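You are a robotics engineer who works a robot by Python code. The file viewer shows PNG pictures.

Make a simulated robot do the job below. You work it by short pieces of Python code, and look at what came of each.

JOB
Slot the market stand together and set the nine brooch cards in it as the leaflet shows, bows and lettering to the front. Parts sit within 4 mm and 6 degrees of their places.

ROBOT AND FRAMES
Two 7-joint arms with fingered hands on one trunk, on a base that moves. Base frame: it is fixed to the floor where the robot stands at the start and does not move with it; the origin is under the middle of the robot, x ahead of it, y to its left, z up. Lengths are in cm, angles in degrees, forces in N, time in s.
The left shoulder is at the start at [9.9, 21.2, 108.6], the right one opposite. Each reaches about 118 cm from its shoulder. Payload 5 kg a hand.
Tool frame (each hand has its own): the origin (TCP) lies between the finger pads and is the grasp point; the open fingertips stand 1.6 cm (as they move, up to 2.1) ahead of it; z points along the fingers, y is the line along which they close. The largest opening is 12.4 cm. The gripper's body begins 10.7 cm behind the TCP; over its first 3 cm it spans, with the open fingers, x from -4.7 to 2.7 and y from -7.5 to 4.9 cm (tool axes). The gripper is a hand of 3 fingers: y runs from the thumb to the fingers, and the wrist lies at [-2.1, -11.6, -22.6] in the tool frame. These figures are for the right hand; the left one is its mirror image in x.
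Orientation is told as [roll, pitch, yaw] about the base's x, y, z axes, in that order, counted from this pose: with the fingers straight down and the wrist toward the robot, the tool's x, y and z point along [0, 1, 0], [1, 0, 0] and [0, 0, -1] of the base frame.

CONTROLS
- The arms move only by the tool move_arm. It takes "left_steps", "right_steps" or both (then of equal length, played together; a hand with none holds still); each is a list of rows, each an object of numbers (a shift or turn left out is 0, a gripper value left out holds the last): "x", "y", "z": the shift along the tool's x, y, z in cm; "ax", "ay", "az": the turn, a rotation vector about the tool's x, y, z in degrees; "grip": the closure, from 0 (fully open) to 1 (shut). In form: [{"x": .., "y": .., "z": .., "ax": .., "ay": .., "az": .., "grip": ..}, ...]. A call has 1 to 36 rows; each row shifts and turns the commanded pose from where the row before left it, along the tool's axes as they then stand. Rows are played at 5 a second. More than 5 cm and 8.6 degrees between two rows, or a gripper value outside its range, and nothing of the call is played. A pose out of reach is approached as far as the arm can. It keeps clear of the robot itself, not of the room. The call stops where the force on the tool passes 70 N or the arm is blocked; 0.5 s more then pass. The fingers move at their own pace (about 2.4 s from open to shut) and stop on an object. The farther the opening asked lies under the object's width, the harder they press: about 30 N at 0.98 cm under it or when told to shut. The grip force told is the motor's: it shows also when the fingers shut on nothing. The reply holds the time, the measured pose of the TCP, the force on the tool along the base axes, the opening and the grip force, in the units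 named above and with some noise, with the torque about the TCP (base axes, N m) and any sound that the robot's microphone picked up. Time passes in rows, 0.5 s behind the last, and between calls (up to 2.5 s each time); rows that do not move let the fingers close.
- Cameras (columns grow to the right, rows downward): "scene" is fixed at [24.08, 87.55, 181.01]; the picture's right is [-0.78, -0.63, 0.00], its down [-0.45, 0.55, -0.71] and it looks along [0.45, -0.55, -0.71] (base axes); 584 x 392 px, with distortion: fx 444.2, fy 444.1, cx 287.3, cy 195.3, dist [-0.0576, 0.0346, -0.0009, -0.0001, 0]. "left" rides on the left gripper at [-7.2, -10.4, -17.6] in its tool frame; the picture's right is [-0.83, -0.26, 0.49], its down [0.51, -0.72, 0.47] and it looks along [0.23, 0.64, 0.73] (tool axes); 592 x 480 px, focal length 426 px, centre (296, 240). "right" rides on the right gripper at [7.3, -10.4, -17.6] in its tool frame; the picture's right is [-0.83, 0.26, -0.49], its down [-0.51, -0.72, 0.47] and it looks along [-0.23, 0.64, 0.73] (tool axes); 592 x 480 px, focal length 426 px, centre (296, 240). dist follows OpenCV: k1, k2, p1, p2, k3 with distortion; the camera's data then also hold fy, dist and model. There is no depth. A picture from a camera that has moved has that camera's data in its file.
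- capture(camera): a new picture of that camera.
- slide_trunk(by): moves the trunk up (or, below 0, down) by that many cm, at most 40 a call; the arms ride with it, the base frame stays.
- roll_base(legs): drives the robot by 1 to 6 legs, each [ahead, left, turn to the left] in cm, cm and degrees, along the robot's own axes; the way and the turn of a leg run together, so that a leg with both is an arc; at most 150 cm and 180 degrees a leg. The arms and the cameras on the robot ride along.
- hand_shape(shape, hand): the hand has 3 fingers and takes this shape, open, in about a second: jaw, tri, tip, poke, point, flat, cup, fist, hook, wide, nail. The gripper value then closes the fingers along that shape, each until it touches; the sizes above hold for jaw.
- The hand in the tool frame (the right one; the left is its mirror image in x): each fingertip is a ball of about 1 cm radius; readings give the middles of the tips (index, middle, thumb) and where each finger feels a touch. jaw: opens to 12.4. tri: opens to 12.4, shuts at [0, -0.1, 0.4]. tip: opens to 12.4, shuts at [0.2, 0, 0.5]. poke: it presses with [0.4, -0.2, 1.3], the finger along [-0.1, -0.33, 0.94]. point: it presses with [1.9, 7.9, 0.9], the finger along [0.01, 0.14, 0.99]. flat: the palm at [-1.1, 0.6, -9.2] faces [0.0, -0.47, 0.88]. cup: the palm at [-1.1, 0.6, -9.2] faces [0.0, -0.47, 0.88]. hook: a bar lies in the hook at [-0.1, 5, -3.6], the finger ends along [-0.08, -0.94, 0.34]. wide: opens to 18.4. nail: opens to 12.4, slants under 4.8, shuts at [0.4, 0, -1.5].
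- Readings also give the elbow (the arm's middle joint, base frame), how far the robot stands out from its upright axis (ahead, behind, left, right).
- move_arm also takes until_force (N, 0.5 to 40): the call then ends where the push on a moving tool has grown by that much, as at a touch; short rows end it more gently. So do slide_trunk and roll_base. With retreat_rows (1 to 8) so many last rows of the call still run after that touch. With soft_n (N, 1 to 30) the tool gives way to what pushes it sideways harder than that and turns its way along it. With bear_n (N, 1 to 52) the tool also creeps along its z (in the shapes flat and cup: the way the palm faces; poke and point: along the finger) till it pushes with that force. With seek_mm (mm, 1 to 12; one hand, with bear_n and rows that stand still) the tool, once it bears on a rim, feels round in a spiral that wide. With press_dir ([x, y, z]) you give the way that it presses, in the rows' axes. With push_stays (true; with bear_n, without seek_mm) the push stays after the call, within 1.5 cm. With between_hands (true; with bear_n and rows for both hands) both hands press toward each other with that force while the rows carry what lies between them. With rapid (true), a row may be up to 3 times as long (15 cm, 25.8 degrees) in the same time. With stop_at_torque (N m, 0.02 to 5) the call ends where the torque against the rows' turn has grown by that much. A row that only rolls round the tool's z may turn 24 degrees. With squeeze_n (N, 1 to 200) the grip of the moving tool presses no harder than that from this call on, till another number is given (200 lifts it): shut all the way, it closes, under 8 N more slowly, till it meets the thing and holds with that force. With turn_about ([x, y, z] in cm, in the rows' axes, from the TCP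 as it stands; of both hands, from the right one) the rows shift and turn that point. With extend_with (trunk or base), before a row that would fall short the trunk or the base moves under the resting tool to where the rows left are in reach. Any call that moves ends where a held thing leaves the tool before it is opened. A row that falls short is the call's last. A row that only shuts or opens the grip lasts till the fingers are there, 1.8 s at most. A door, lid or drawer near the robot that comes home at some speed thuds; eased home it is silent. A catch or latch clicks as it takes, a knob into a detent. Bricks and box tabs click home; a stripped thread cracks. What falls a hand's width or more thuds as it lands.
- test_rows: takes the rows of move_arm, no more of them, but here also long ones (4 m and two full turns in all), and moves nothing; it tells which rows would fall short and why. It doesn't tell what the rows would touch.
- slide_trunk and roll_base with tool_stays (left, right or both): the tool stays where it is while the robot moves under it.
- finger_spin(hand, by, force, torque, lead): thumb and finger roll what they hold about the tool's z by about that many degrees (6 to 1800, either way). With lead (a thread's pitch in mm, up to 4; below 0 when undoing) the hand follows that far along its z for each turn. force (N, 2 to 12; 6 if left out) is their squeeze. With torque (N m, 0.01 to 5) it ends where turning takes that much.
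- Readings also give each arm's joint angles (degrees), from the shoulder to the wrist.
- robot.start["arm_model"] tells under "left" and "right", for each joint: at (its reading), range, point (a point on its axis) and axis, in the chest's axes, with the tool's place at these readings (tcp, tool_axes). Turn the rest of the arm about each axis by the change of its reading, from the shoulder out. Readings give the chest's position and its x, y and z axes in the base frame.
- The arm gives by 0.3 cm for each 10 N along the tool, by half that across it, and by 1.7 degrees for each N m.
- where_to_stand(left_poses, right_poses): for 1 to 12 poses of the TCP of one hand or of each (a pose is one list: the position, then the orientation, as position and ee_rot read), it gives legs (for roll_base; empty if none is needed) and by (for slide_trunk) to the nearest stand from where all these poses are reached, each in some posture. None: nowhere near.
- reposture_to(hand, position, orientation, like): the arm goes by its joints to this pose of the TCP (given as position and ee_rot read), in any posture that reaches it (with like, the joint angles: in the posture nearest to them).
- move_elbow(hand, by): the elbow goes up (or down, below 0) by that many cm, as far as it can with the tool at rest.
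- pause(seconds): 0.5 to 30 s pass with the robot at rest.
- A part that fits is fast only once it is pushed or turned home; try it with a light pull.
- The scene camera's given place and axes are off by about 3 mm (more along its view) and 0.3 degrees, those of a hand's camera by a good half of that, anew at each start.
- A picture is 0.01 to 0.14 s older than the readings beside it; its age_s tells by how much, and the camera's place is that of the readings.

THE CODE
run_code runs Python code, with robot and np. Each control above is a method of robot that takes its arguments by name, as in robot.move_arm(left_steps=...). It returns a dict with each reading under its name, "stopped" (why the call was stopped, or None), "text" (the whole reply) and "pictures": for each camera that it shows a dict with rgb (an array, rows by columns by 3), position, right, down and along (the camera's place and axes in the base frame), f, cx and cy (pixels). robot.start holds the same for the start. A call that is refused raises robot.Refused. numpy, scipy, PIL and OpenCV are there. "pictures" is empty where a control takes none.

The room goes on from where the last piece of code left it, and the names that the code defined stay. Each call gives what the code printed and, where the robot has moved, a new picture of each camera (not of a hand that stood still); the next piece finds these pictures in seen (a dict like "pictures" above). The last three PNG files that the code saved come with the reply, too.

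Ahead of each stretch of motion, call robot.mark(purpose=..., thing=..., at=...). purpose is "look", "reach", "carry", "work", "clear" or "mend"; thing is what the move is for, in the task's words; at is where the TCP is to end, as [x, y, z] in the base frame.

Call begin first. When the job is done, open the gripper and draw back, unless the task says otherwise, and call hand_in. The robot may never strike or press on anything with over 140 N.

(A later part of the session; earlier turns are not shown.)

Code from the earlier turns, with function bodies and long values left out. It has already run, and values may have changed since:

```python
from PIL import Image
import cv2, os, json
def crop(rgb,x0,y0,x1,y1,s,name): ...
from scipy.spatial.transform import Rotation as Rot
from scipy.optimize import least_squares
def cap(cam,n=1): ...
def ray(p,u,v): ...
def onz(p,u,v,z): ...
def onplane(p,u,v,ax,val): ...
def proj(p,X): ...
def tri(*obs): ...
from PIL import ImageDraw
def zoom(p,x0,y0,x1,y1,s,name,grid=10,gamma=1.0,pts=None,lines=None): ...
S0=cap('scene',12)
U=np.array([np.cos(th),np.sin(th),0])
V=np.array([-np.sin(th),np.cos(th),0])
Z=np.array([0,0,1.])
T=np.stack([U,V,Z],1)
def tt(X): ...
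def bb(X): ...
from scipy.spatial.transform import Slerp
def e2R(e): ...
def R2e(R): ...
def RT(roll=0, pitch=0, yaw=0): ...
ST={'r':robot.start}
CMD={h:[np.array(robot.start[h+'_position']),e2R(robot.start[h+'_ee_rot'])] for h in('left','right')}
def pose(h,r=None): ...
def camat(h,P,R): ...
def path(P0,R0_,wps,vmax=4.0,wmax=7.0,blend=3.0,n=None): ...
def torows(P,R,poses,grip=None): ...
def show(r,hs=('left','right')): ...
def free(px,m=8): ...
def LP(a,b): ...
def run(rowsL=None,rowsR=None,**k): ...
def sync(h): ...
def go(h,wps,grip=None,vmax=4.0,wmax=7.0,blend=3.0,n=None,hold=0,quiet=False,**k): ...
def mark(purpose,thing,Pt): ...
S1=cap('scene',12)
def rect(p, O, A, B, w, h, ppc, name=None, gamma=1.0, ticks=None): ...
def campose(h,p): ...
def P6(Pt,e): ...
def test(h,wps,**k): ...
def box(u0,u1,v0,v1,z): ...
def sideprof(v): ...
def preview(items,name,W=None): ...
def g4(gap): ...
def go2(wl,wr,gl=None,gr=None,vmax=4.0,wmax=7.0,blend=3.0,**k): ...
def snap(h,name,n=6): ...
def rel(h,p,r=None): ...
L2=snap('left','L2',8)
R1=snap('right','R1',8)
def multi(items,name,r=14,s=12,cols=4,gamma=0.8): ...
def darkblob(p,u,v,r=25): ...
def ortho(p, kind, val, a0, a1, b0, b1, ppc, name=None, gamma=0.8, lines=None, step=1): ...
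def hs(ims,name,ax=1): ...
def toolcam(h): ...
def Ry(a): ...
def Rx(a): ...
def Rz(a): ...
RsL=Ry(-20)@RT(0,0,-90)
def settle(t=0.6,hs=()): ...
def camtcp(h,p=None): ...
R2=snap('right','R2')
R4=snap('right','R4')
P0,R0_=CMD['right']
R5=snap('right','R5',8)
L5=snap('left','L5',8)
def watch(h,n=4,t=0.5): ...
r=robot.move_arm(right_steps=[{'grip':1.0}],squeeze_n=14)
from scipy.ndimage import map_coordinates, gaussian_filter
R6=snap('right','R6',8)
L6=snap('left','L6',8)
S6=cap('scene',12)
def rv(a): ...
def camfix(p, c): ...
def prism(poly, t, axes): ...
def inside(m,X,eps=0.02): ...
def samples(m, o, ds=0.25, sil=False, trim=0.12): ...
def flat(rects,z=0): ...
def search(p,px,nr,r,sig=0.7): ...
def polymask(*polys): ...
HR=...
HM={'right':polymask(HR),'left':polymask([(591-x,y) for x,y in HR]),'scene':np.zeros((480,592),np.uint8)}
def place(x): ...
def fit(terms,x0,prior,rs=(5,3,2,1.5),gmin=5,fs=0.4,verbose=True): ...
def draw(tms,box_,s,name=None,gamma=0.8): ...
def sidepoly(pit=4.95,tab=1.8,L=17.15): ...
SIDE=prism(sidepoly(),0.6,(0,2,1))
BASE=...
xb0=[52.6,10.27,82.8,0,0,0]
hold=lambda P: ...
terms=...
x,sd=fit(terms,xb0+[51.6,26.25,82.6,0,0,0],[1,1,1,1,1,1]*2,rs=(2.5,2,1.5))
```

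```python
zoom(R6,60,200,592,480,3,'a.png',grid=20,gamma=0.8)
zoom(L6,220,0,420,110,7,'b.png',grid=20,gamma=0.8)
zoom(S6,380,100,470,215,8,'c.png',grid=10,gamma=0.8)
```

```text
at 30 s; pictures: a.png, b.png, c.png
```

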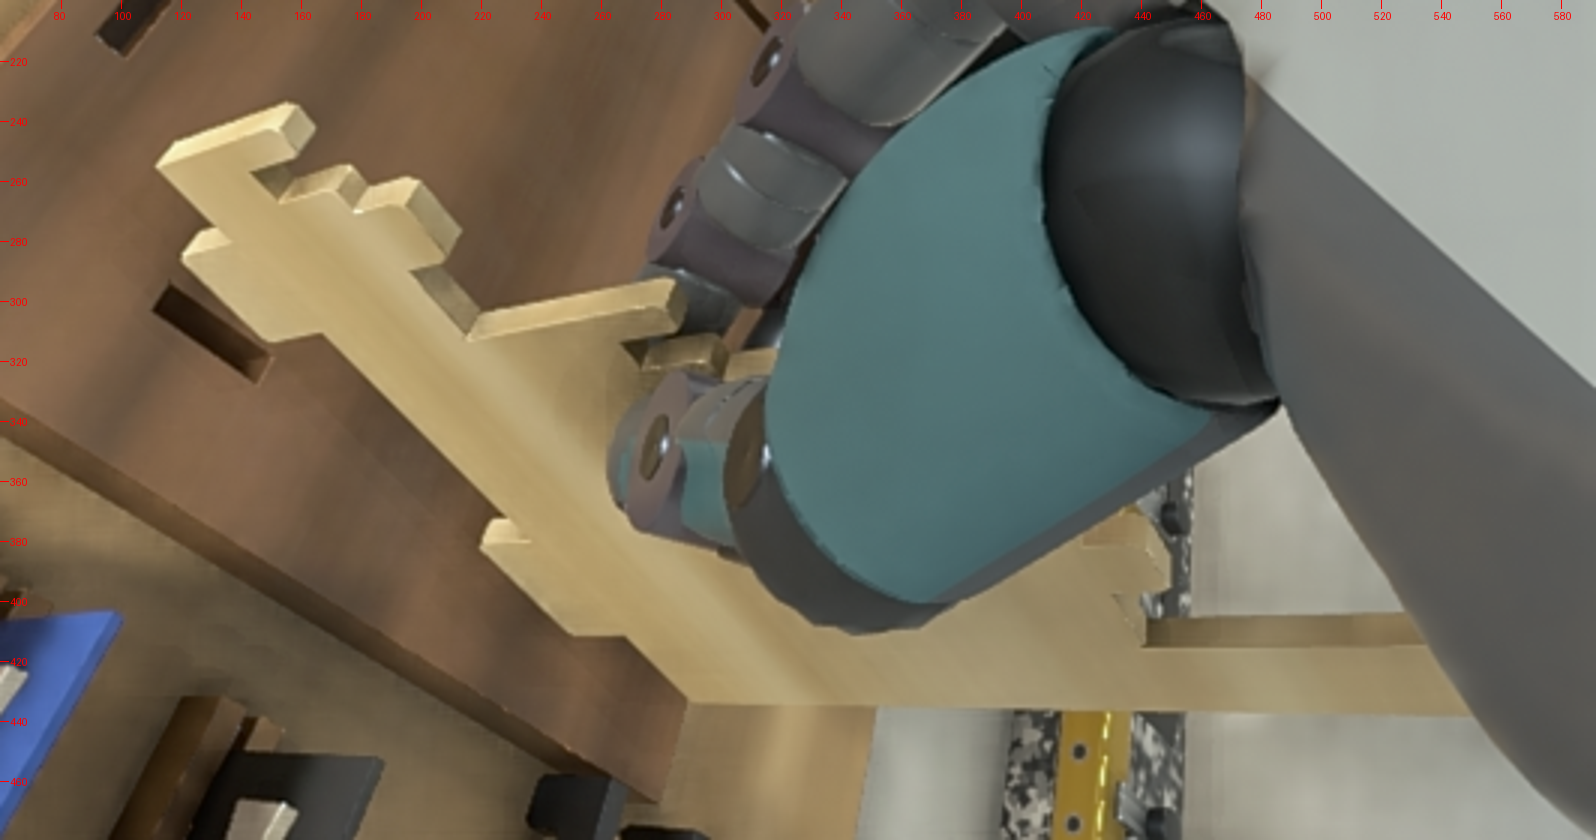

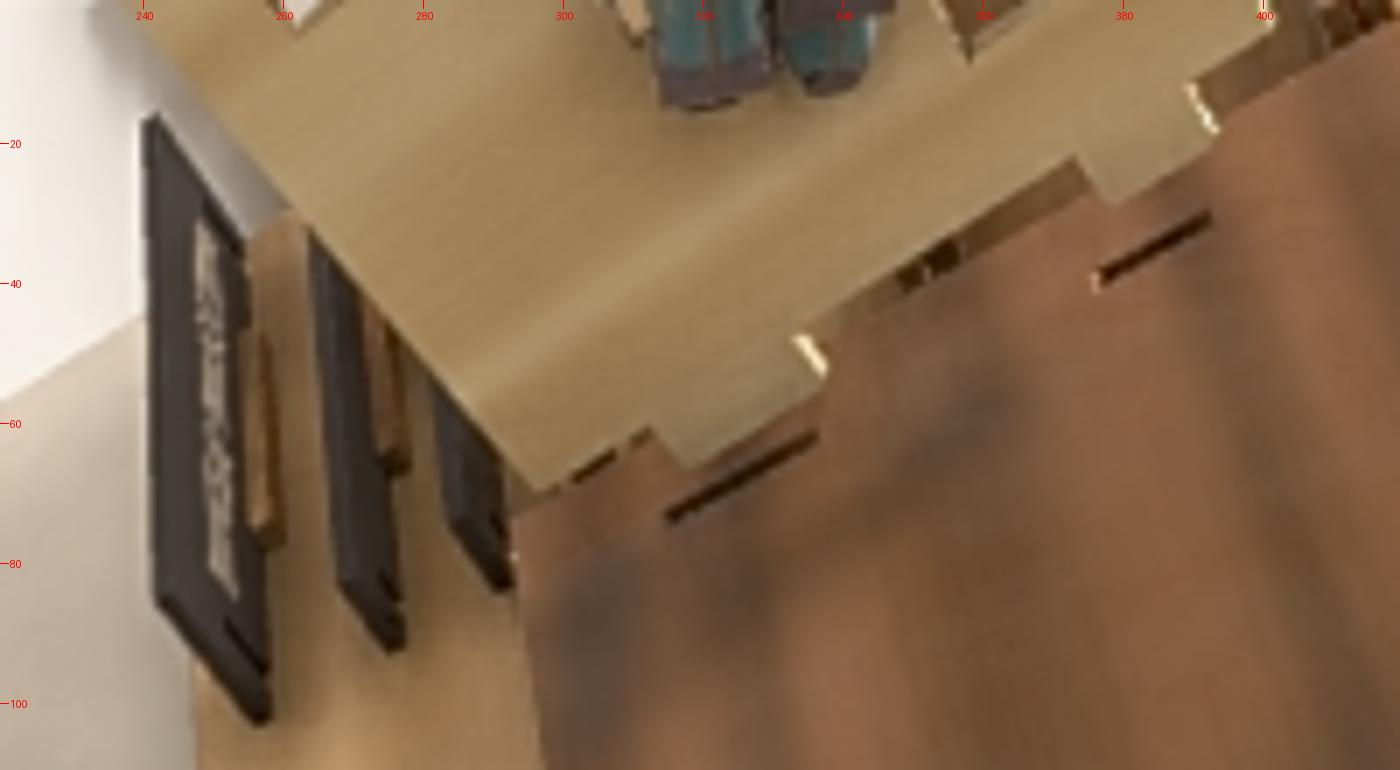

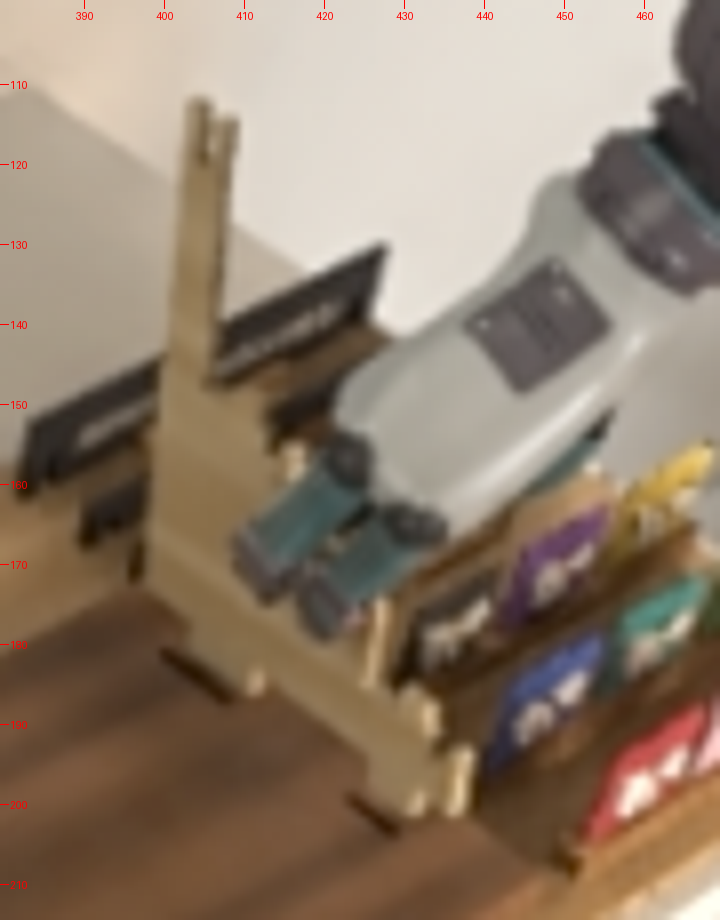

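```python
def pnp(obs,x0):
    def f(x):
        R,t=place(x); return np.concatenate([proj(p,bb(R@np.array(X,float)+t))[0]-uv for p,X,uv in obs])
    s=least_squares(f,x0); print('pnp',s.x,np.abs(s.fun).max()); return s.x
xs=pnp([(R6,(0,-.3,0),(111.5,255)),(R6,(17.15,-.3,0),(290,433.5)),(R6,(4.95,-.3,3),(215,313)),(R6,(14.95,-.3,11),(440,415)),(R6,(4.2,-.3,0),(167,310.5)),(R6,(14.3,-.3,0),(267.5,411.5)),
        (L6,(17.15,.3,0),(296,70)),(L6,(4.2,.3,0),(373,22)),(L6,(14.3,.3,0),(312,60.5))],[49.6,.8,85.5,0,0,0])
print('tab ends',[tt(tri((R6,*a),(L6,*b))[0]) for a,b in(((150.5,314),(378.5,29)),((250.5,411.5),(318,66.5)))])
mL2=polymask([(250,125),(450,130),(450,260),(250,260)])
mR6=polymask([(105,250),(160,225),(300,285),(330,330),(300,440),(240,420),(215,380),(145,318),(115,288)])
mL6=polymask([(230,0),(410,0),(395,22),(318,69),(294,73)])
outer=lambda P:(P[:,2]>0.9)
# x: base 0:6, outer side 6:12, held 12:18, right mount 18:24, left mount 24:30, scene 30:36
cR=lambda x:x[18:24]; cL=lambda x:x[24:30]; cS=lambda x:x[30:36]
pb=lambda x:place(x[:6]); po=lambda x:place(x[6:12]); ph=lambda x:place(x[12:18])
terms=[dict(p=R1,m=BASE,pose=pb,cam=cR),dict(p=L2,m=BASE,pose=pb,cam=cL,mask=mL2),dict(p=R2,m=BASE,pose=pb,cam=cR),dict(p=R6,m=BASE,pose=pb,cam=cR,mask=mR6),
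  dict(p=S1,m=BASE,pose=pb,cam=cS,mask=polymask([(330,180),(358,205),(372,235),(330,240)])),
  dict(p=L6,m=SIDE,pose=po,cam=cL,keep=outer),dict(p=R6,m=SIDE,pose=po,cam=cR,keep=outer),dict(p=R4,m=SIDE,pose=po,cam=cR,keep=lambda P:(P[:,2]>0.9)&(P[:,0]<6.5)),
  dict(p=R6,m=SIDE,pose=ph,cam=cR),dict(p=L6,m=SIDE,pose=ph,cam=cL),dict(p=S6,m=SIDE,pose=ph,cam=cS,sil=True,mask=polymask([(408,165),(425,140),(445,160),(425,182),(412,176)]))]
x0=[52.58,10.26,82.8,0,0,0, 51.6,31.2,82.55,0,0,0,*xs]+[0]*18
x,sd=fit(terms,x0,[1,1,1,.03,.03,1, 1,1,1,1,.3,1]+[1,1,1,3,3,3]+[.12,.12,.12,.15,.15,.15]*2+[.3]*6,rs=(3,2,1.5))
print(x.reshape(-1,6)); print(sd.reshape(-1,6))
draw([terms[8],terms[3],terms[6]],(0,0,592,480),2.8,'a.png')
draw([terms[9],terms[5]],(170,0,490,260),4,'b.png')
```

```text
pnp [49.07  1.31 86.03 -2.36  5.66 -4.95] 1.3246566903877692
tab ends [array([53.13,  0.7 , 84.04]), array([63.23, -0.21, 82.97])]
n [352, 390, 92, 386, 433, 240, 307, 114, 290, 167, 323] med|e| [0.22, 0.16, 0.24, 0.17, 0.24, 0.6, 0.49, 0.32, 0.24, 0.26, 0.25]
[[52.5  10.05 82.68 -0.03 -0.01  0.05]
 [51.62 31.13 82.42  0.08 -0.09 -0.16]
 [49.13  1.03 86.1  -2.5   6.26 -4.7 ]
 [ 0.01  0.25  0.07 -0.04 -0.17  0.1 ]
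 [-0.02 -0.1   0.2   0.03  0.13 -0.02]
 [ 0.05 -0.27  0.6  -0.2   0.08 -0.18]]
[[0.03 0.06 0.08 0.03 0.03 0.04]
 [0.03 0.06 0.08 0.29 0.08 0.31]
 [0.03 0.06 0.08 0.07 0.1  0.07]
 [0.06 0.04 0.08 0.04 0.05 0.04]
 [0.06 0.08 0.06 0.06 0.06 0.06]
 [0.23 0.25 0.19 0.1  0.1  0.1 ]]
at 30 s; pictures: a.png, b.png
```

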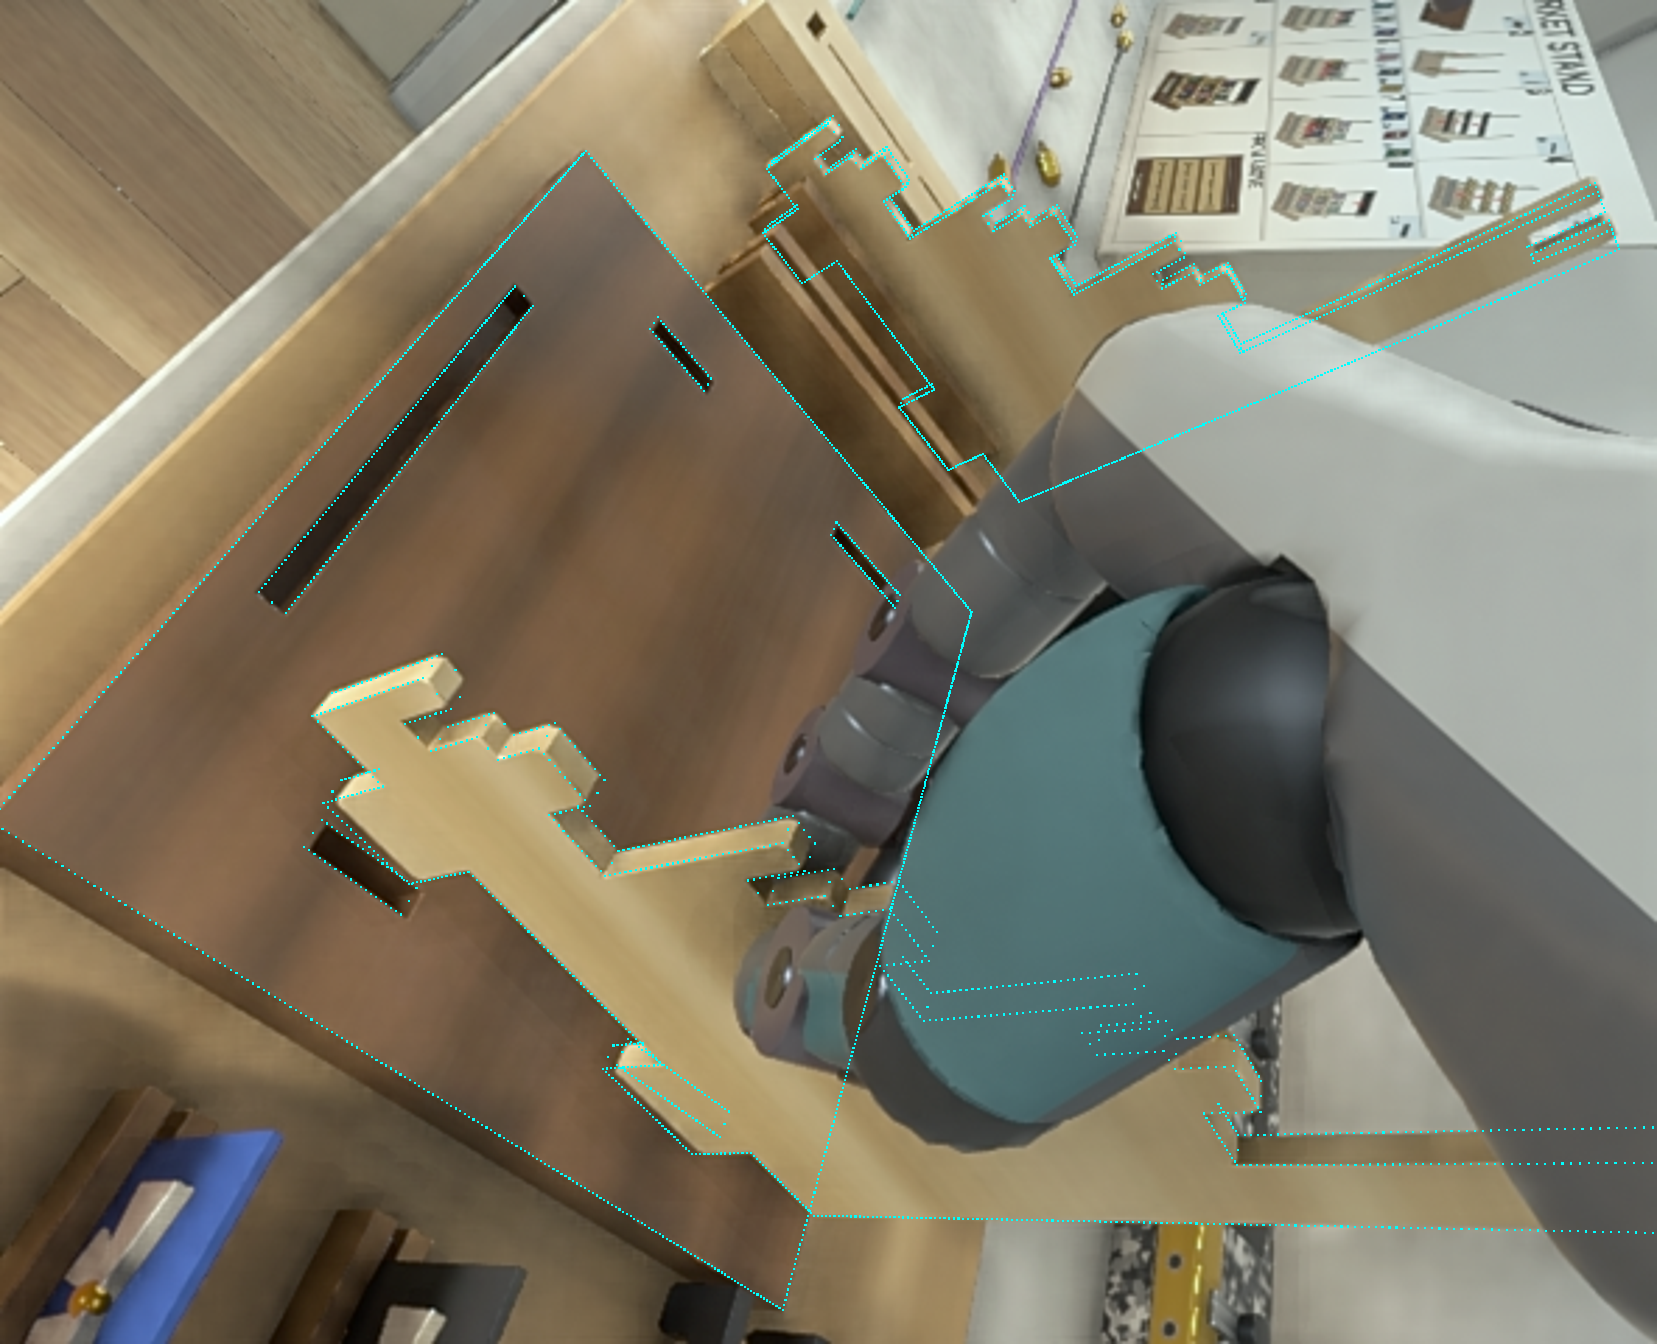

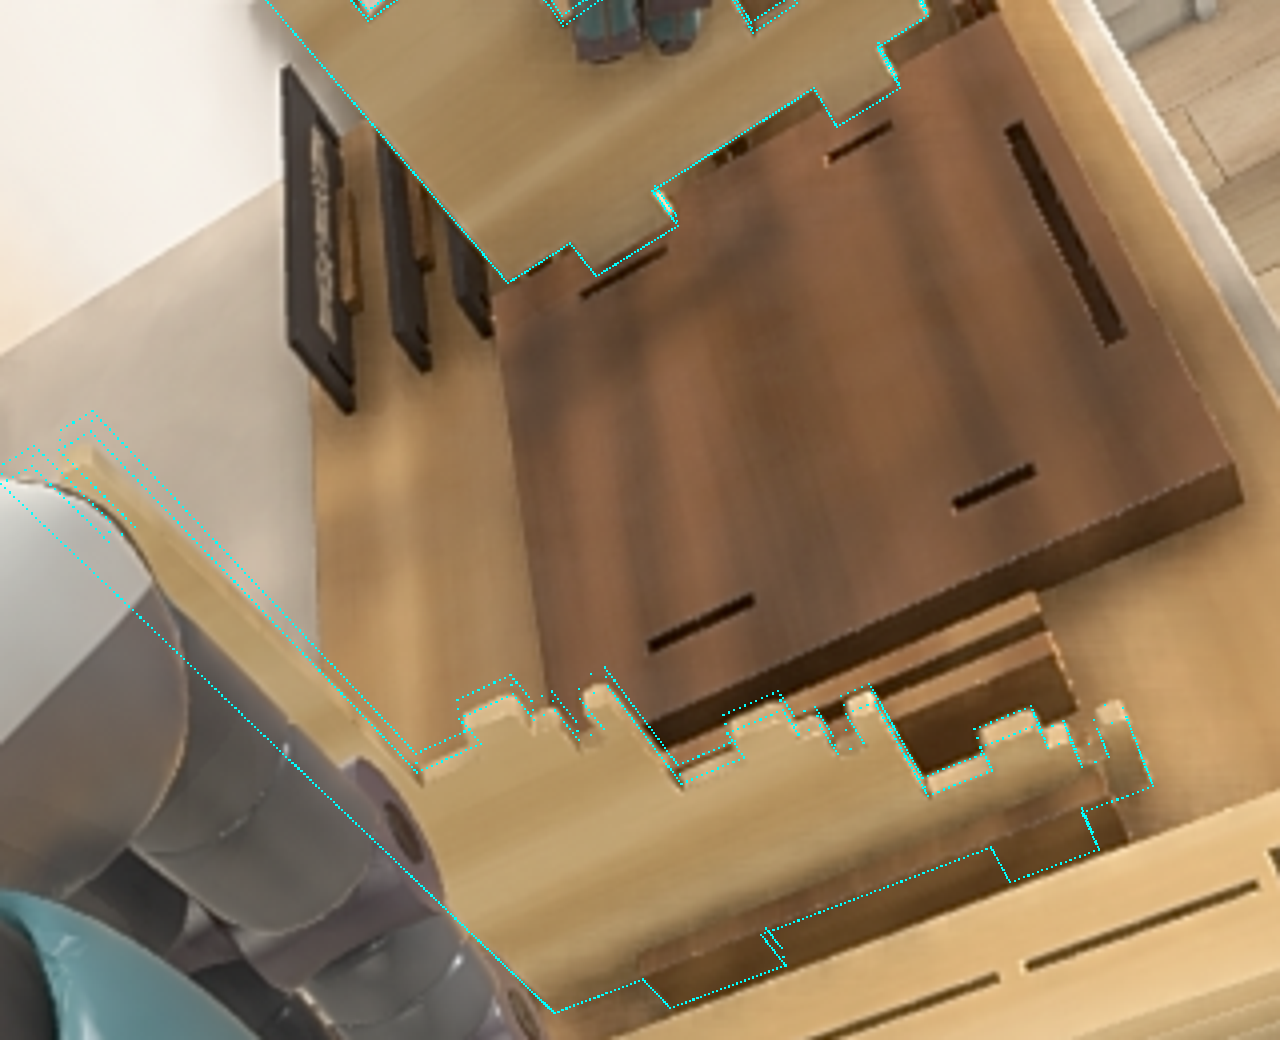

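```python
x0=x.copy(); x0[6:12]=[51.62,31.1,82.45,-2.2,0,0]; x0[18:]=0; x0[:3]=[52.58,10.26,82.8]
terms=[t for t in terms if t['p'] is not R4]
x,sd=fit(terms,x0,[1,1,1,.03,.03,1, 1,1,1,3,.3,1]+[1,1,1,3,3,3]+[.1,.1,.1,.15,.15,.15]*2+[.3]*6,rs=(4,3,2,1.5))
print(x.reshape(-1,6))
MC={'right':x[18:24].copy(),'left':x[24:30].copy(),'scene':x[30:36].copy()}; XB=x[:6].copy(); XO=x[6:12].copy(); xh=x[12:18].copy()
def regoal(h,cur,goal):
    # TCP pose that takes a held part from pose cur to pose goal (both (R,t) in table frame)
    P,R=pose(h); dR=goal[0]@cur[0].T
    return bb(dR@(tt(P)-cur[1])+goal[1]), T@dR@T.T@R
def inbase(off,xb=None):
    Rb,tb=place(XB if xb is None else xb); return Rb,tb+Rb@np.array(off,float)
sync('right')
goal=inbase([-3.0,-9.5,1.8+0.45]); P1,R1_=regoal('right',place(xh),goal); print(tt(P1),R2e(T.T@R1_),tt(CMD['right'][0]))
mid=(CMD['right'][0]+P1)/2+Z*0.3
r=go('right',[(mid,Slerp([0,1],Rot.from_matrix([CMD['right'][1],R1_]))([.5]).as_matrix()[0]),(P1,R1_)],vmax=1,wmax=2.5)
settle(0.8,('right',)); print(ST['r']['right_fingertips'])
R7=snap('right','R7',8); L7=snap('left','L7',8); S7=cap('scene',10); S7['hand']='scene'
```

```text
n [352, 389, 91, 387, 434, 278, 352, 290, 166, 323] med|e| [0.22, 0.16, 0.21, 0.16, 0.24, 0.35, 0.4, 0.25, 0.25, 0.24]
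[[52.46 10.05 82.66 -0.06 -0.02  0.1 ]
 [51.56 31.   82.38 -2.17  0.23  0.2 ]
 [49.11  1.03 86.09 -2.55  6.24 -4.65]
 [-0.01  0.23  0.06 -0.04 -0.19  0.02]
 [-0.02 -0.08  0.13  0.02  0.15 -0.03]
 [ 0.05 -0.25  0.58 -0.21  0.08 -0.22]]
[56.82  0.74 91.23] [-26.66  -2.23  94.89] [57.1   0.84 91.56]
t 31.4 stopped None
  right T [56.98  0.73 91.24] eT [-26.7  -2.3  94.7] F [ 0.92 -0.68 -0.8 ] M [0.   0.02 0.01] gap 0.2 gf 14.5 q [43.3, 58.9, -50.2, 128.0, 50.0, -47.4, -27.6]
  > right_touch: [[0.88, 0.15, 0.39], [-1.39, 0.03, 0.4], [-0.01, -0.54, 0.36]]
  > right joints allow a turn about the tool's z of: [120.0, -230.0]
   err T [ 0.16 -0.01  0.01] [ 0.08 -0.04 -0.19]
t 32.2 stopped None
  right T [56.99  0.78 91.24] eT [-26.7  -2.4  94.6] F [ 0.15 -0.17 -0.2 ] M [ 0.    0.03 -0.02] gap 0.22 gf 14.2 q [43.3, 58.8, -50.2, 128.0, 49.9, -47.4, -27.5]
  > right_touch: [[0.9, 0.1, 0.39], [-1.33, 0.02, 0.38], [-0.01, -0.43, 0.35]]
[[0.94, 0.82, 0.51], [-1.55, 0.73, 0.41], [0.01, -1.31, 0.32]]
at 32 s; pictures: scene, right
```

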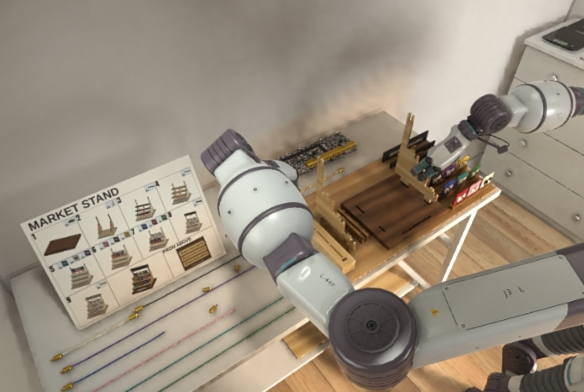

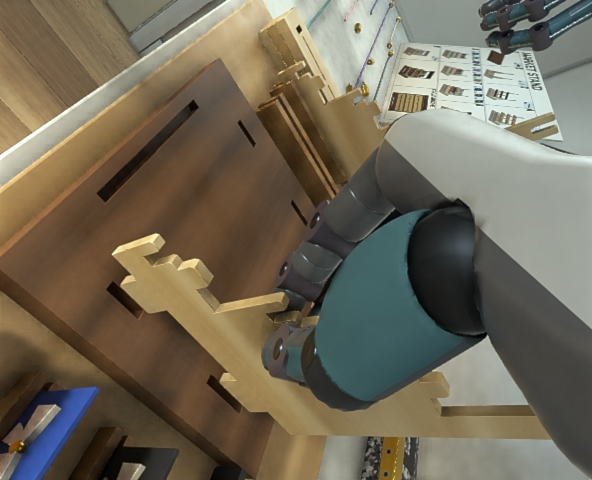

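```python
def modelmask(p,m,pose_,cam=None,dil=3):
    R,t=pose_; c=camfix(p,cam) if cam is not None else p; M=np.zeros((480,592),np.uint8); ia,ib,it=m['axes']; F=[]
    for s in(-1,1):
        X=np.zeros((len(m['poly']),3)); X[:,ia],X[:,ib],X[:,it]=m['poly'][:,0],m['poly'][:,1],s*m['t']/2
        F.append(proj(c,bb(X@R.T+t))); cv2.fillPoly(M,[F[-1].round().astype(np.int32)],1)
    for i in range(len(F[0])): cv2.fillPoly(M,[np.array([F[0][i-1],F[0][i],F[1][i],F[1][i-1]]).round().astype(np.int32)],1)
    return cv2.dilate(M,np.ones((2*dil+1,)*2,np.uint8))
def pose2x(R,t): return [*t,*np.degrees(Rot.from_matrix(R).as_rotvec())]
def relpose(x,ref):
    R,t=place(x); return ref[0].T@(t-ref[1]), np.degrees(Rot.from_matrix(ref[0].T@R).as_rotvec())
notip=lambda P:P[:,2]>-1.3
def fitheld(m,guess,views,keep=None,prior=(.5,.5,.5,2,2,2),rs=(4,3,2,1.5),refs=None,vp=(.04,.04,.04,.06,.06,.06)):
    # views: list of dict(p, mask, bmask, sil); per-view camera corrections tied to the fixed references
    terms=[];held=[]; refs=refs or [(BASE,place(XB),None)]
    for i,vw in enumerate(views):
        p=vw['p']; cam=(lambda x,i=i,h=p['hand']:MC[h]+x[6+6*i:12+6*i])
        tm=dict(p=p,m=m,pose=lambda x:place(x[:6]),cam=cam,mask=vw.get('mask'),keep=vw.get('keep',keep),sil=vw.get('sil',False)); terms.append(tm); held.append([tm])
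        mm=modelmask(p,m,guess,MC[p['hand']],4) if 'poly' in m else np.zeros((480,592),np.uint8)
        for k in('mask','bmask'):
            if vw.get(k) is not None: mm=mm|vw[k]
        for rm,rp,rk in refs[::-1]:
            tm=dict(p=p,m=rm,pose=lambda x,rp=rp:rp,cam=cam,mask=mm.copy(),keep=rk,rs=0.7); terms.append(tm); held[-1].append(tm)
            if 'poly' in rm: mm=mm|modelmask(p,rm,rp,MC[p['hand']],2)
    x,sd=fit(terms,pose2x(*guess)+[0]*6*len(views),list(prior)+list(vp)*len(views),rs=rs)
    print('pose',x[:6],'sd',sd[:6],'cams',x[6:])
    return x[:6],held
mS=polymask([(408,165),(425,140),(445,160),(425,182),(412,176)])
mLo=modelmask(L7,SIDE,place(XO),MC['left'],4)
xh,hd=fitheld(SIDE,goal,[dict(p=R7),dict(p=L7,bmask=mLo),dict(p=S7,mask=mS,sil=True)],keep=notip)
print('rel to seat',relpose(xh,inbase([-3,-9.5,0])))
hs([draw(hd[0],(80,220,320,460),4),draw(hd[1],(270,0,420,100),6)],'a.png')
```

```text
n [280, 393, 149, 404, 286, 373] med|e| [0.28, 0.21, 0.16, 0.21, 0.19, 0.2]
pose [49.64  0.73 85.    0.1   0.01 -0.4 ] sd [0.01 0.02 0.02 0.07 0.08 0.07] cams [-0.03 -0.09  0.04  0.06  0.04  0.04  0.01 -0.02  0.05  0.    0.05 -0.05  0.01 -0.    0.01 -0.01  0.01 -0.02]
rel to seat (array([0.16, 0.18, 2.33]), array([ 0.16,  0.04, -0.5 ]))
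at 32 s; pictures: a.png
```

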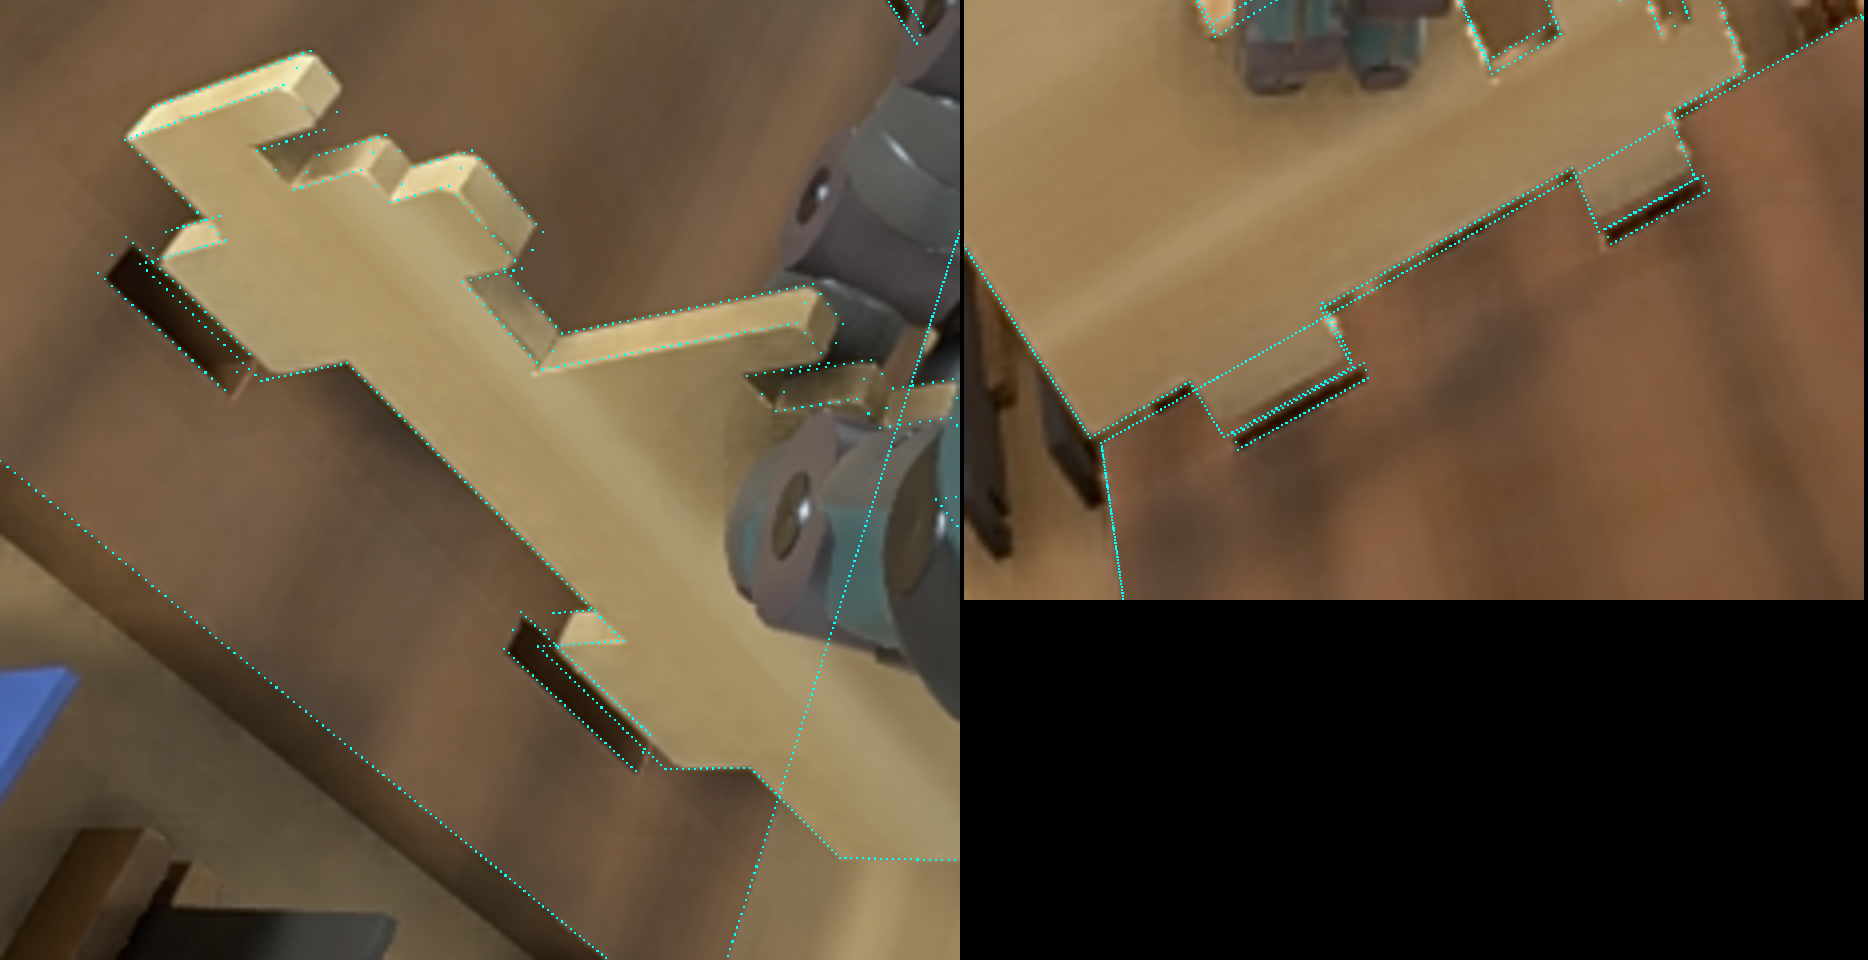

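```python
sync('right')
Pa,Ra=regoal('right',place(xh),inbase([-3,-9.5,1.9])); Pb,Rb=regoal('right',place(xh),inbase([-3,-9.5,-0.15]))
print(tt(Pa),tt(Pb))
ps=[(Pa,Ra)]*2+[(Pa+(Pb-Pa)*k/8,Ra) for k in range(1,9)]
def goposes(h,ps,grip=None,**k):
    r=robot.move_arm(**{h+'_steps':torows(*CMD[h],ps,grip)},**k); show(r,(h,))
    if r['stopped']: sync(h)
    else: CMD[h]=[ps[-1][0].copy(),ps[-1][1].copy()]
    return r
r=goposes('right',ps,until_force=6)
settle(0.5,('right',))
R8=snap('right','R8',6); L8=snap('left','L8',6)
hs([np.array(Image.fromarray(R8['rgb'][220:460,80:320]).resize((960,960),Image.BICUBIC)),np.array(Image.fromarray(L8['rgb'][0:100,270:420]).resize((900,600),Image.BICUBIC))],'a.png')
```

```text
[56.83  0.68 90.81] [56.83  0.68 88.76]
t 34.6 stopped None
  right T [57.02  0.78 88.99] eT [-26.8  -2.4  95.1] F [ 3.25 -0.13  3.5 ] M [ 0.    0.   -0.03] gap 0.22 gf 14.0 q [41.7, 58.5, -51.2, 126.3, 48.9, -45.1, -29.1]
  > right_touch: [[0.9, 0.04, 0.44], [-1.41, 0.0, 0.42], [-0.06, -0.56, 0.41]]
  > right joints allow a turn about the tool's z of: [110.0, -220.0]
t 35.1 stopped None
  right T [57.01  0.77 88.98] eT [-26.9  -2.4  95.1] F [4.31 0.17 5.  ] M [ 0.02 -0.02  0.01] gap 0.22 gf 14.4 q [41.7, 58.5, -51.1, 126.3, 48.8, -45.1, -29.1]
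  > right_touch: [[0.93, 0.13, 0.48], [-1.38, 0.06, 0.41], [-0.02, -0.45, 0.37]]
at 35 s; pictures: scene, right, a.png
```

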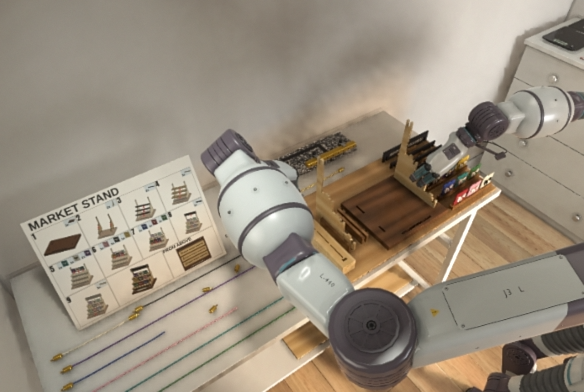

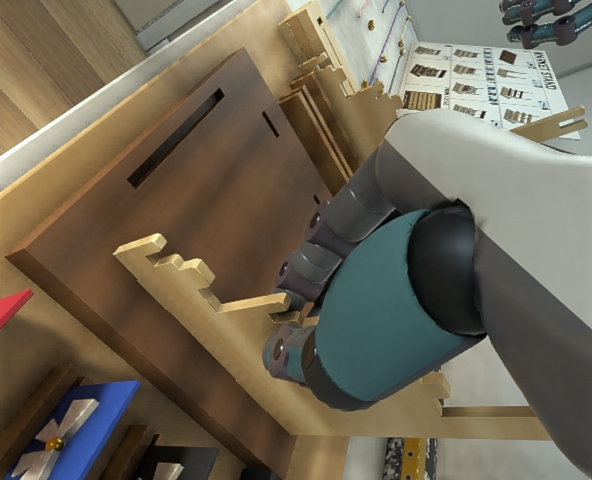

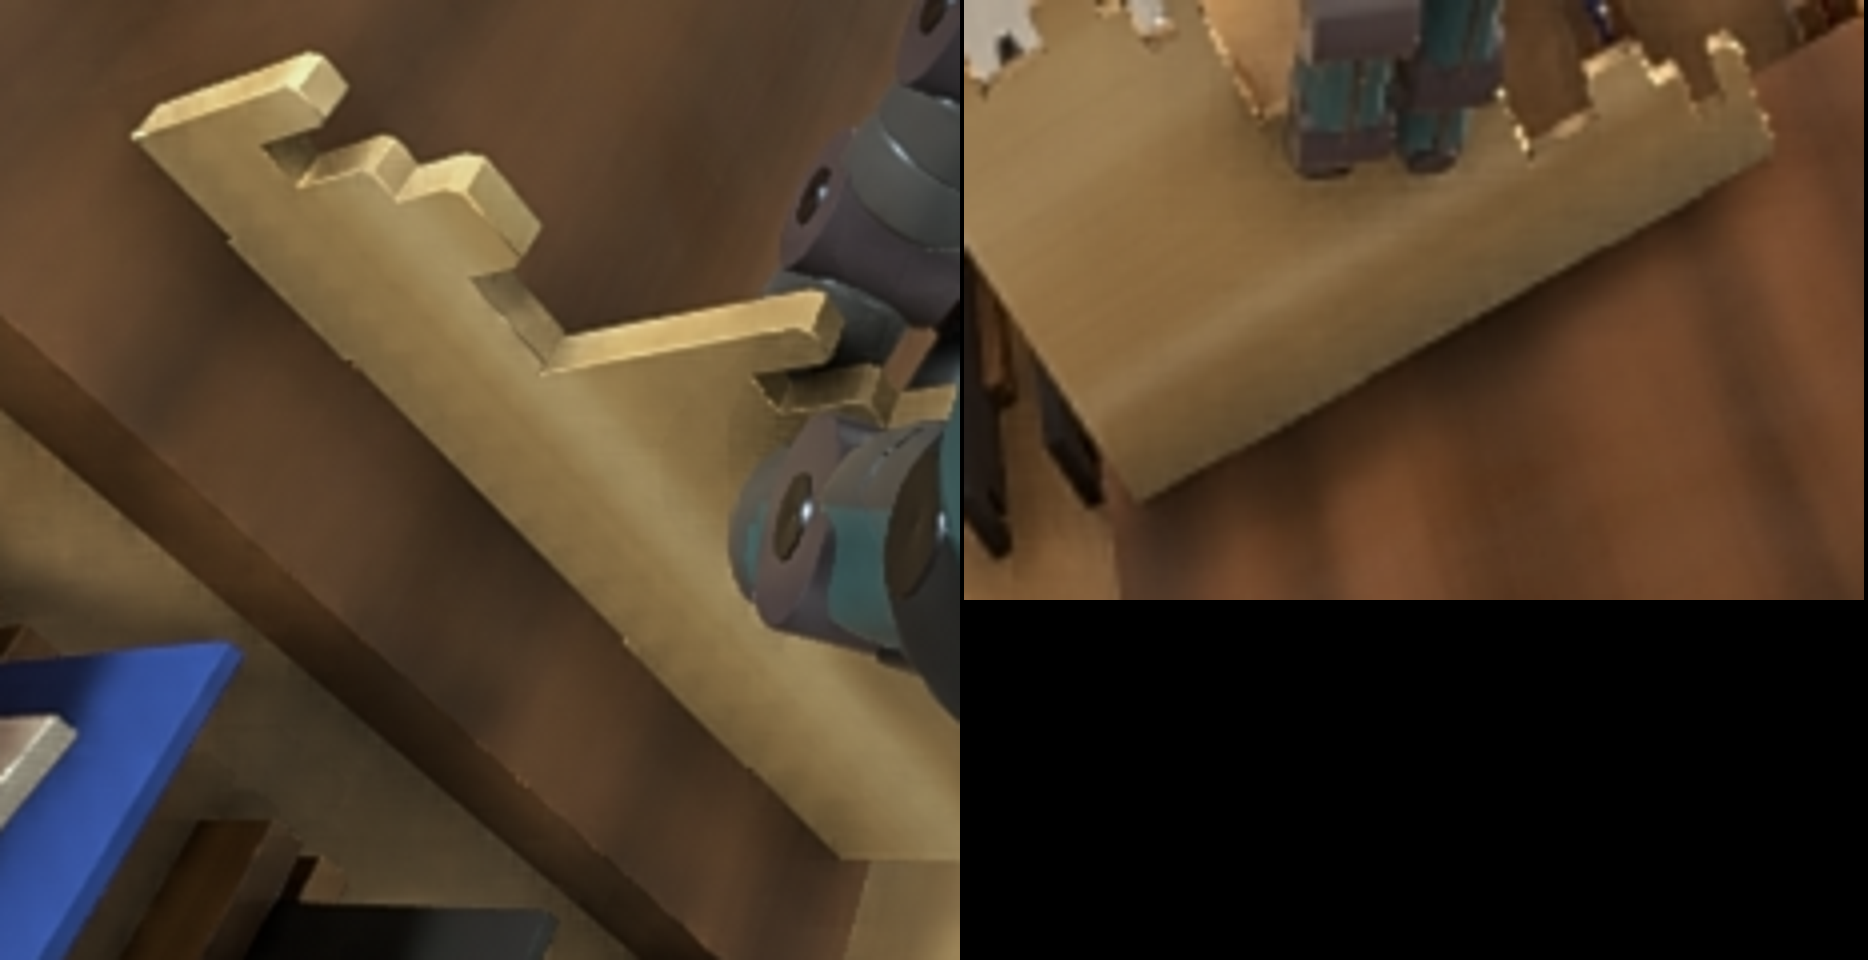

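```python
mark('work','inner side piece',[57,0.8,88.8])
P,R=CMD['right']
r=goposes('right',[(P+U*0.15+V*0.05-Z*0.1,R),(P+U*0.15+V*0.05-Z*0.22,R)],until_force=8)
settle(0.5,('right',))
R8=snap('right','R8',6); L8=snap('left','L8',6); S8=cap('scene',10); S8['hand']='scene'
xh,hd=fitheld(SIDE,inbase([-3,-9.5,0]),[dict(p=R8),dict(p=L8,bmask=mLo),dict(p=S8,mask=np.roll(mS,5,0),sil=True)],keep=lambda P:P[:,2]>0.1)
print('rel to seat',relpose(xh,inbase([-3,-9.5,0])))
hs([draw(hd[0],(80,220,320,460),4),np.array(Image.fromarray(R8['rgb'][240:420,100:280]).resize((900,900),Image.BICUBIC))],'a.png')
```

```text
t 35.9 stopped None
  right T [56.98  0.88 88.86] eT [-26.9  -2.4  95.1] F [ 0.78 -0.2   7.2 ] M [-0.02  0.02  0.03] gap 0.23 gf 13.7 q [41.8, 58.3, -51.2, 126.1, 48.9, -45.1, -29.2]
  > right_touch: [[0.86, 0.09, 0.31], [-1.41, 0.07, 0.34], [0.03, -0.56, 0.4]]
  > right joints allow a turn about the tool's z of: [110.0, -220.0]
t 36.4 stopped None
  right T [56.99  0.88 88.86] eT [-26.9  -2.3  95.3] F [ 0.35 -0.52  5.9 ] M [0.   0.   0.01] gap 0.28 gf 14.4 q [41.8, 58.3, -51.2, 126.1, 48.8, -45.2, -29.2]
  > right_touch: [[0.91, 0.06, 0.37], [-1.39, 0.0, 0.41], [0.0, -0.7, 0.39]]
n [209, 362, 241, 397, 229, 358] med|e| [0.23, 0.25, 0.4, 0.23, 0.29, 0.18]
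pose [49.54  0.46 82.77 -1.12  0.52  0.34] sd [0.02 0.02 0.03 0.09 0.1  0.08] cams [-0.05 -0.15  0.04  0.03  0.03  0.11  0.02 -0.01  0.05 -0.    0.04 -0.04  0.   -0.    0.01 -0.01  0.02 -0.02]
rel to seat (array([ 0.06, -0.08,  0.09]), array([-1.05,  0.54,  0.24]))
at 36 s; pictures: scene, a.png
```

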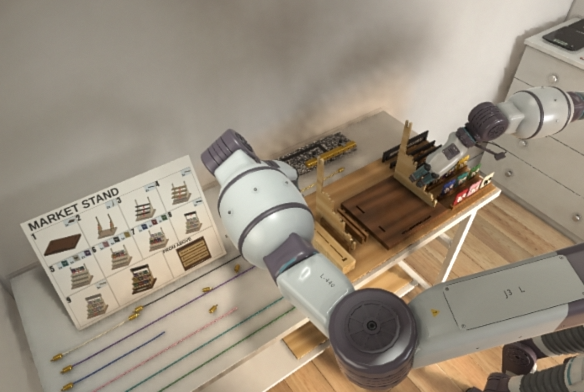

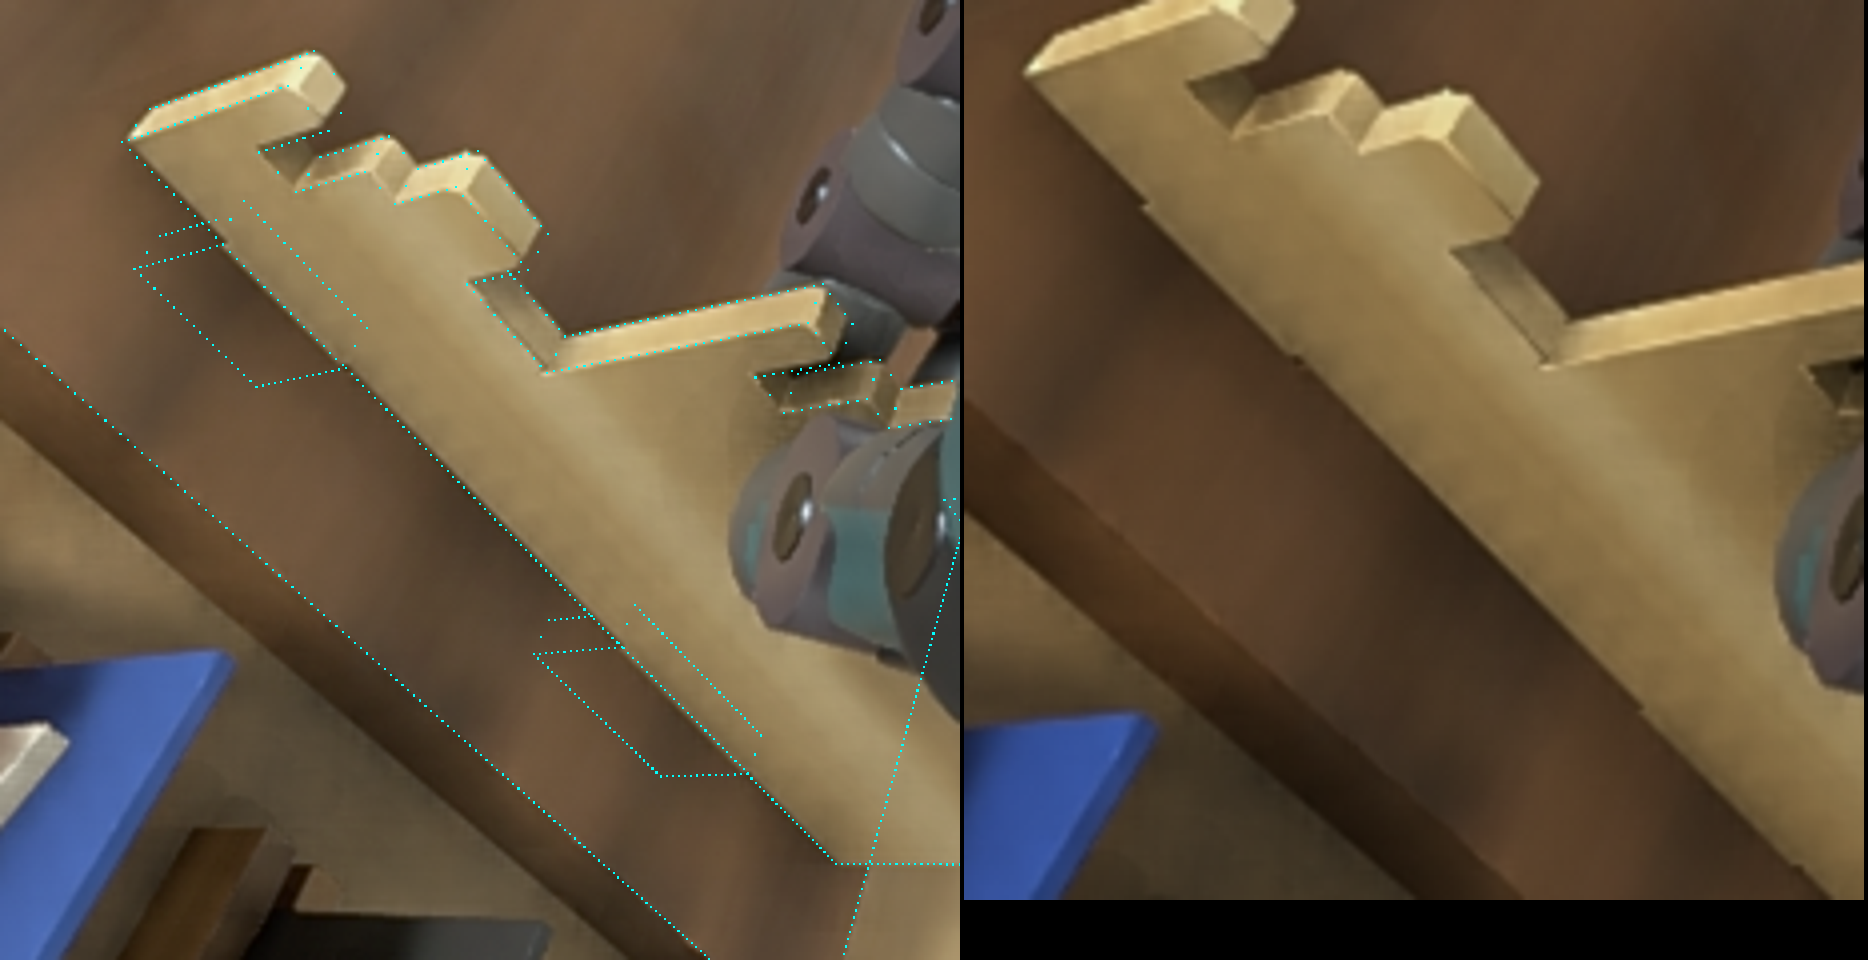

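```python
mark('clear','inner side piece',[60,-13,101])
r=robot.move_arm(right_steps=[{'grip':g4(2.0)}]); show(r,('right',))
sync('right'); sync('left')
P,R=CMD['right']
GL=bb([58.9,31.15,88.3]); preL=GL-RsL[:,2]*5.5
wr=[(P-R[:,2]*7.5,R),(bb([55,-6,99]),Ry(-12)@RT(0,0,78)),(bb([61,-13,101]),RT(0,0,58))]
wl=[(preL-RsL[:,2]*3+V*3,RsL),(preL,RsL)]
test('right',wr); test('left',wl+[(GL,RsL)])
mark('reach','outer side piece',tt(GL))
r=go2(wl,wr,gl=g4(2.0),gr=g4(2.0),vmax=3)
settle(0.7,('left','right'))
R9=snap('right','R9',8); L9=snap('left','L9',8)
```

```text
t 38.8 stopped None
  right T [57.02  0.87 88.9 ] eT [-26.7  -2.4  95.2] F [ 0.79  0.53 -0.2 ] M [-0.04 -0.02  0.01] gap 2.21 gf 0.1 q [41.9, 58.3, -51.2, 126.1, 49.0, -45.3, -29.1]
  > right joints allow a turn about the tool's z of: [110.0, -220.0]
11 every row is in reach
9 every row is in reach
t 41.7 stopped None
  left T [57.09 30.95 93.36] eT [ 20.3  -0.1 -89.8] F [-0.52  0.37 -0.4 ] M [0.01 0.01 0.02] gap 2.12 gf 0.1 q [71.4, 54.7, -69.5, 106.8, 95.3, -53.8, -72.2]
  right T [ 60.85 -13.13 100.61] eT [ 0.1  0.4 58.3] F [ 1.08 -0.53 -0.2 ] M [-0.05 -0.    0.  ] gap 2.06 gf 0.0 q [45.4, 73.3, -37.5, 124.9, 73.7, -56.5, 1.4]
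  > left joints allow a turn about the tool's z of: [180.0, -220.0]
  > right joints allow a turn about the tool's z of: [140.0, -190.0]
   left err T [ 0.07 -0.2  -0.11] [-0.1 -0.3  0.2]
   right err T [-0.15 -0.13 -0.39] [-0.29  0.3   0.3 ]
t 42.4 stopped None
  left T [57.1  30.96 93.36] eT [ 20.3  -0.1 -89.8] F [-0.92 -0.05  0.6 ] M [ 0.01 -0.03 -0.01] gap 2.12 gf 0.1 q [71.4, 54.7, -69.5, 106.8, 95.3, -53.8, -72.2]
  right T [ 60.85 -13.13 100.6 ] eT [ 0.1  0.5 58.3] F [ 0.93 -0.36  0.2 ] M [ 0.03 -0.   -0.01] gap 2.06 gf 0.1 q [45.4, 73.3, -37.5, 124.9, 73.7, -56.6, 1.4]
at 42 s; pictures: scene, right, left
```

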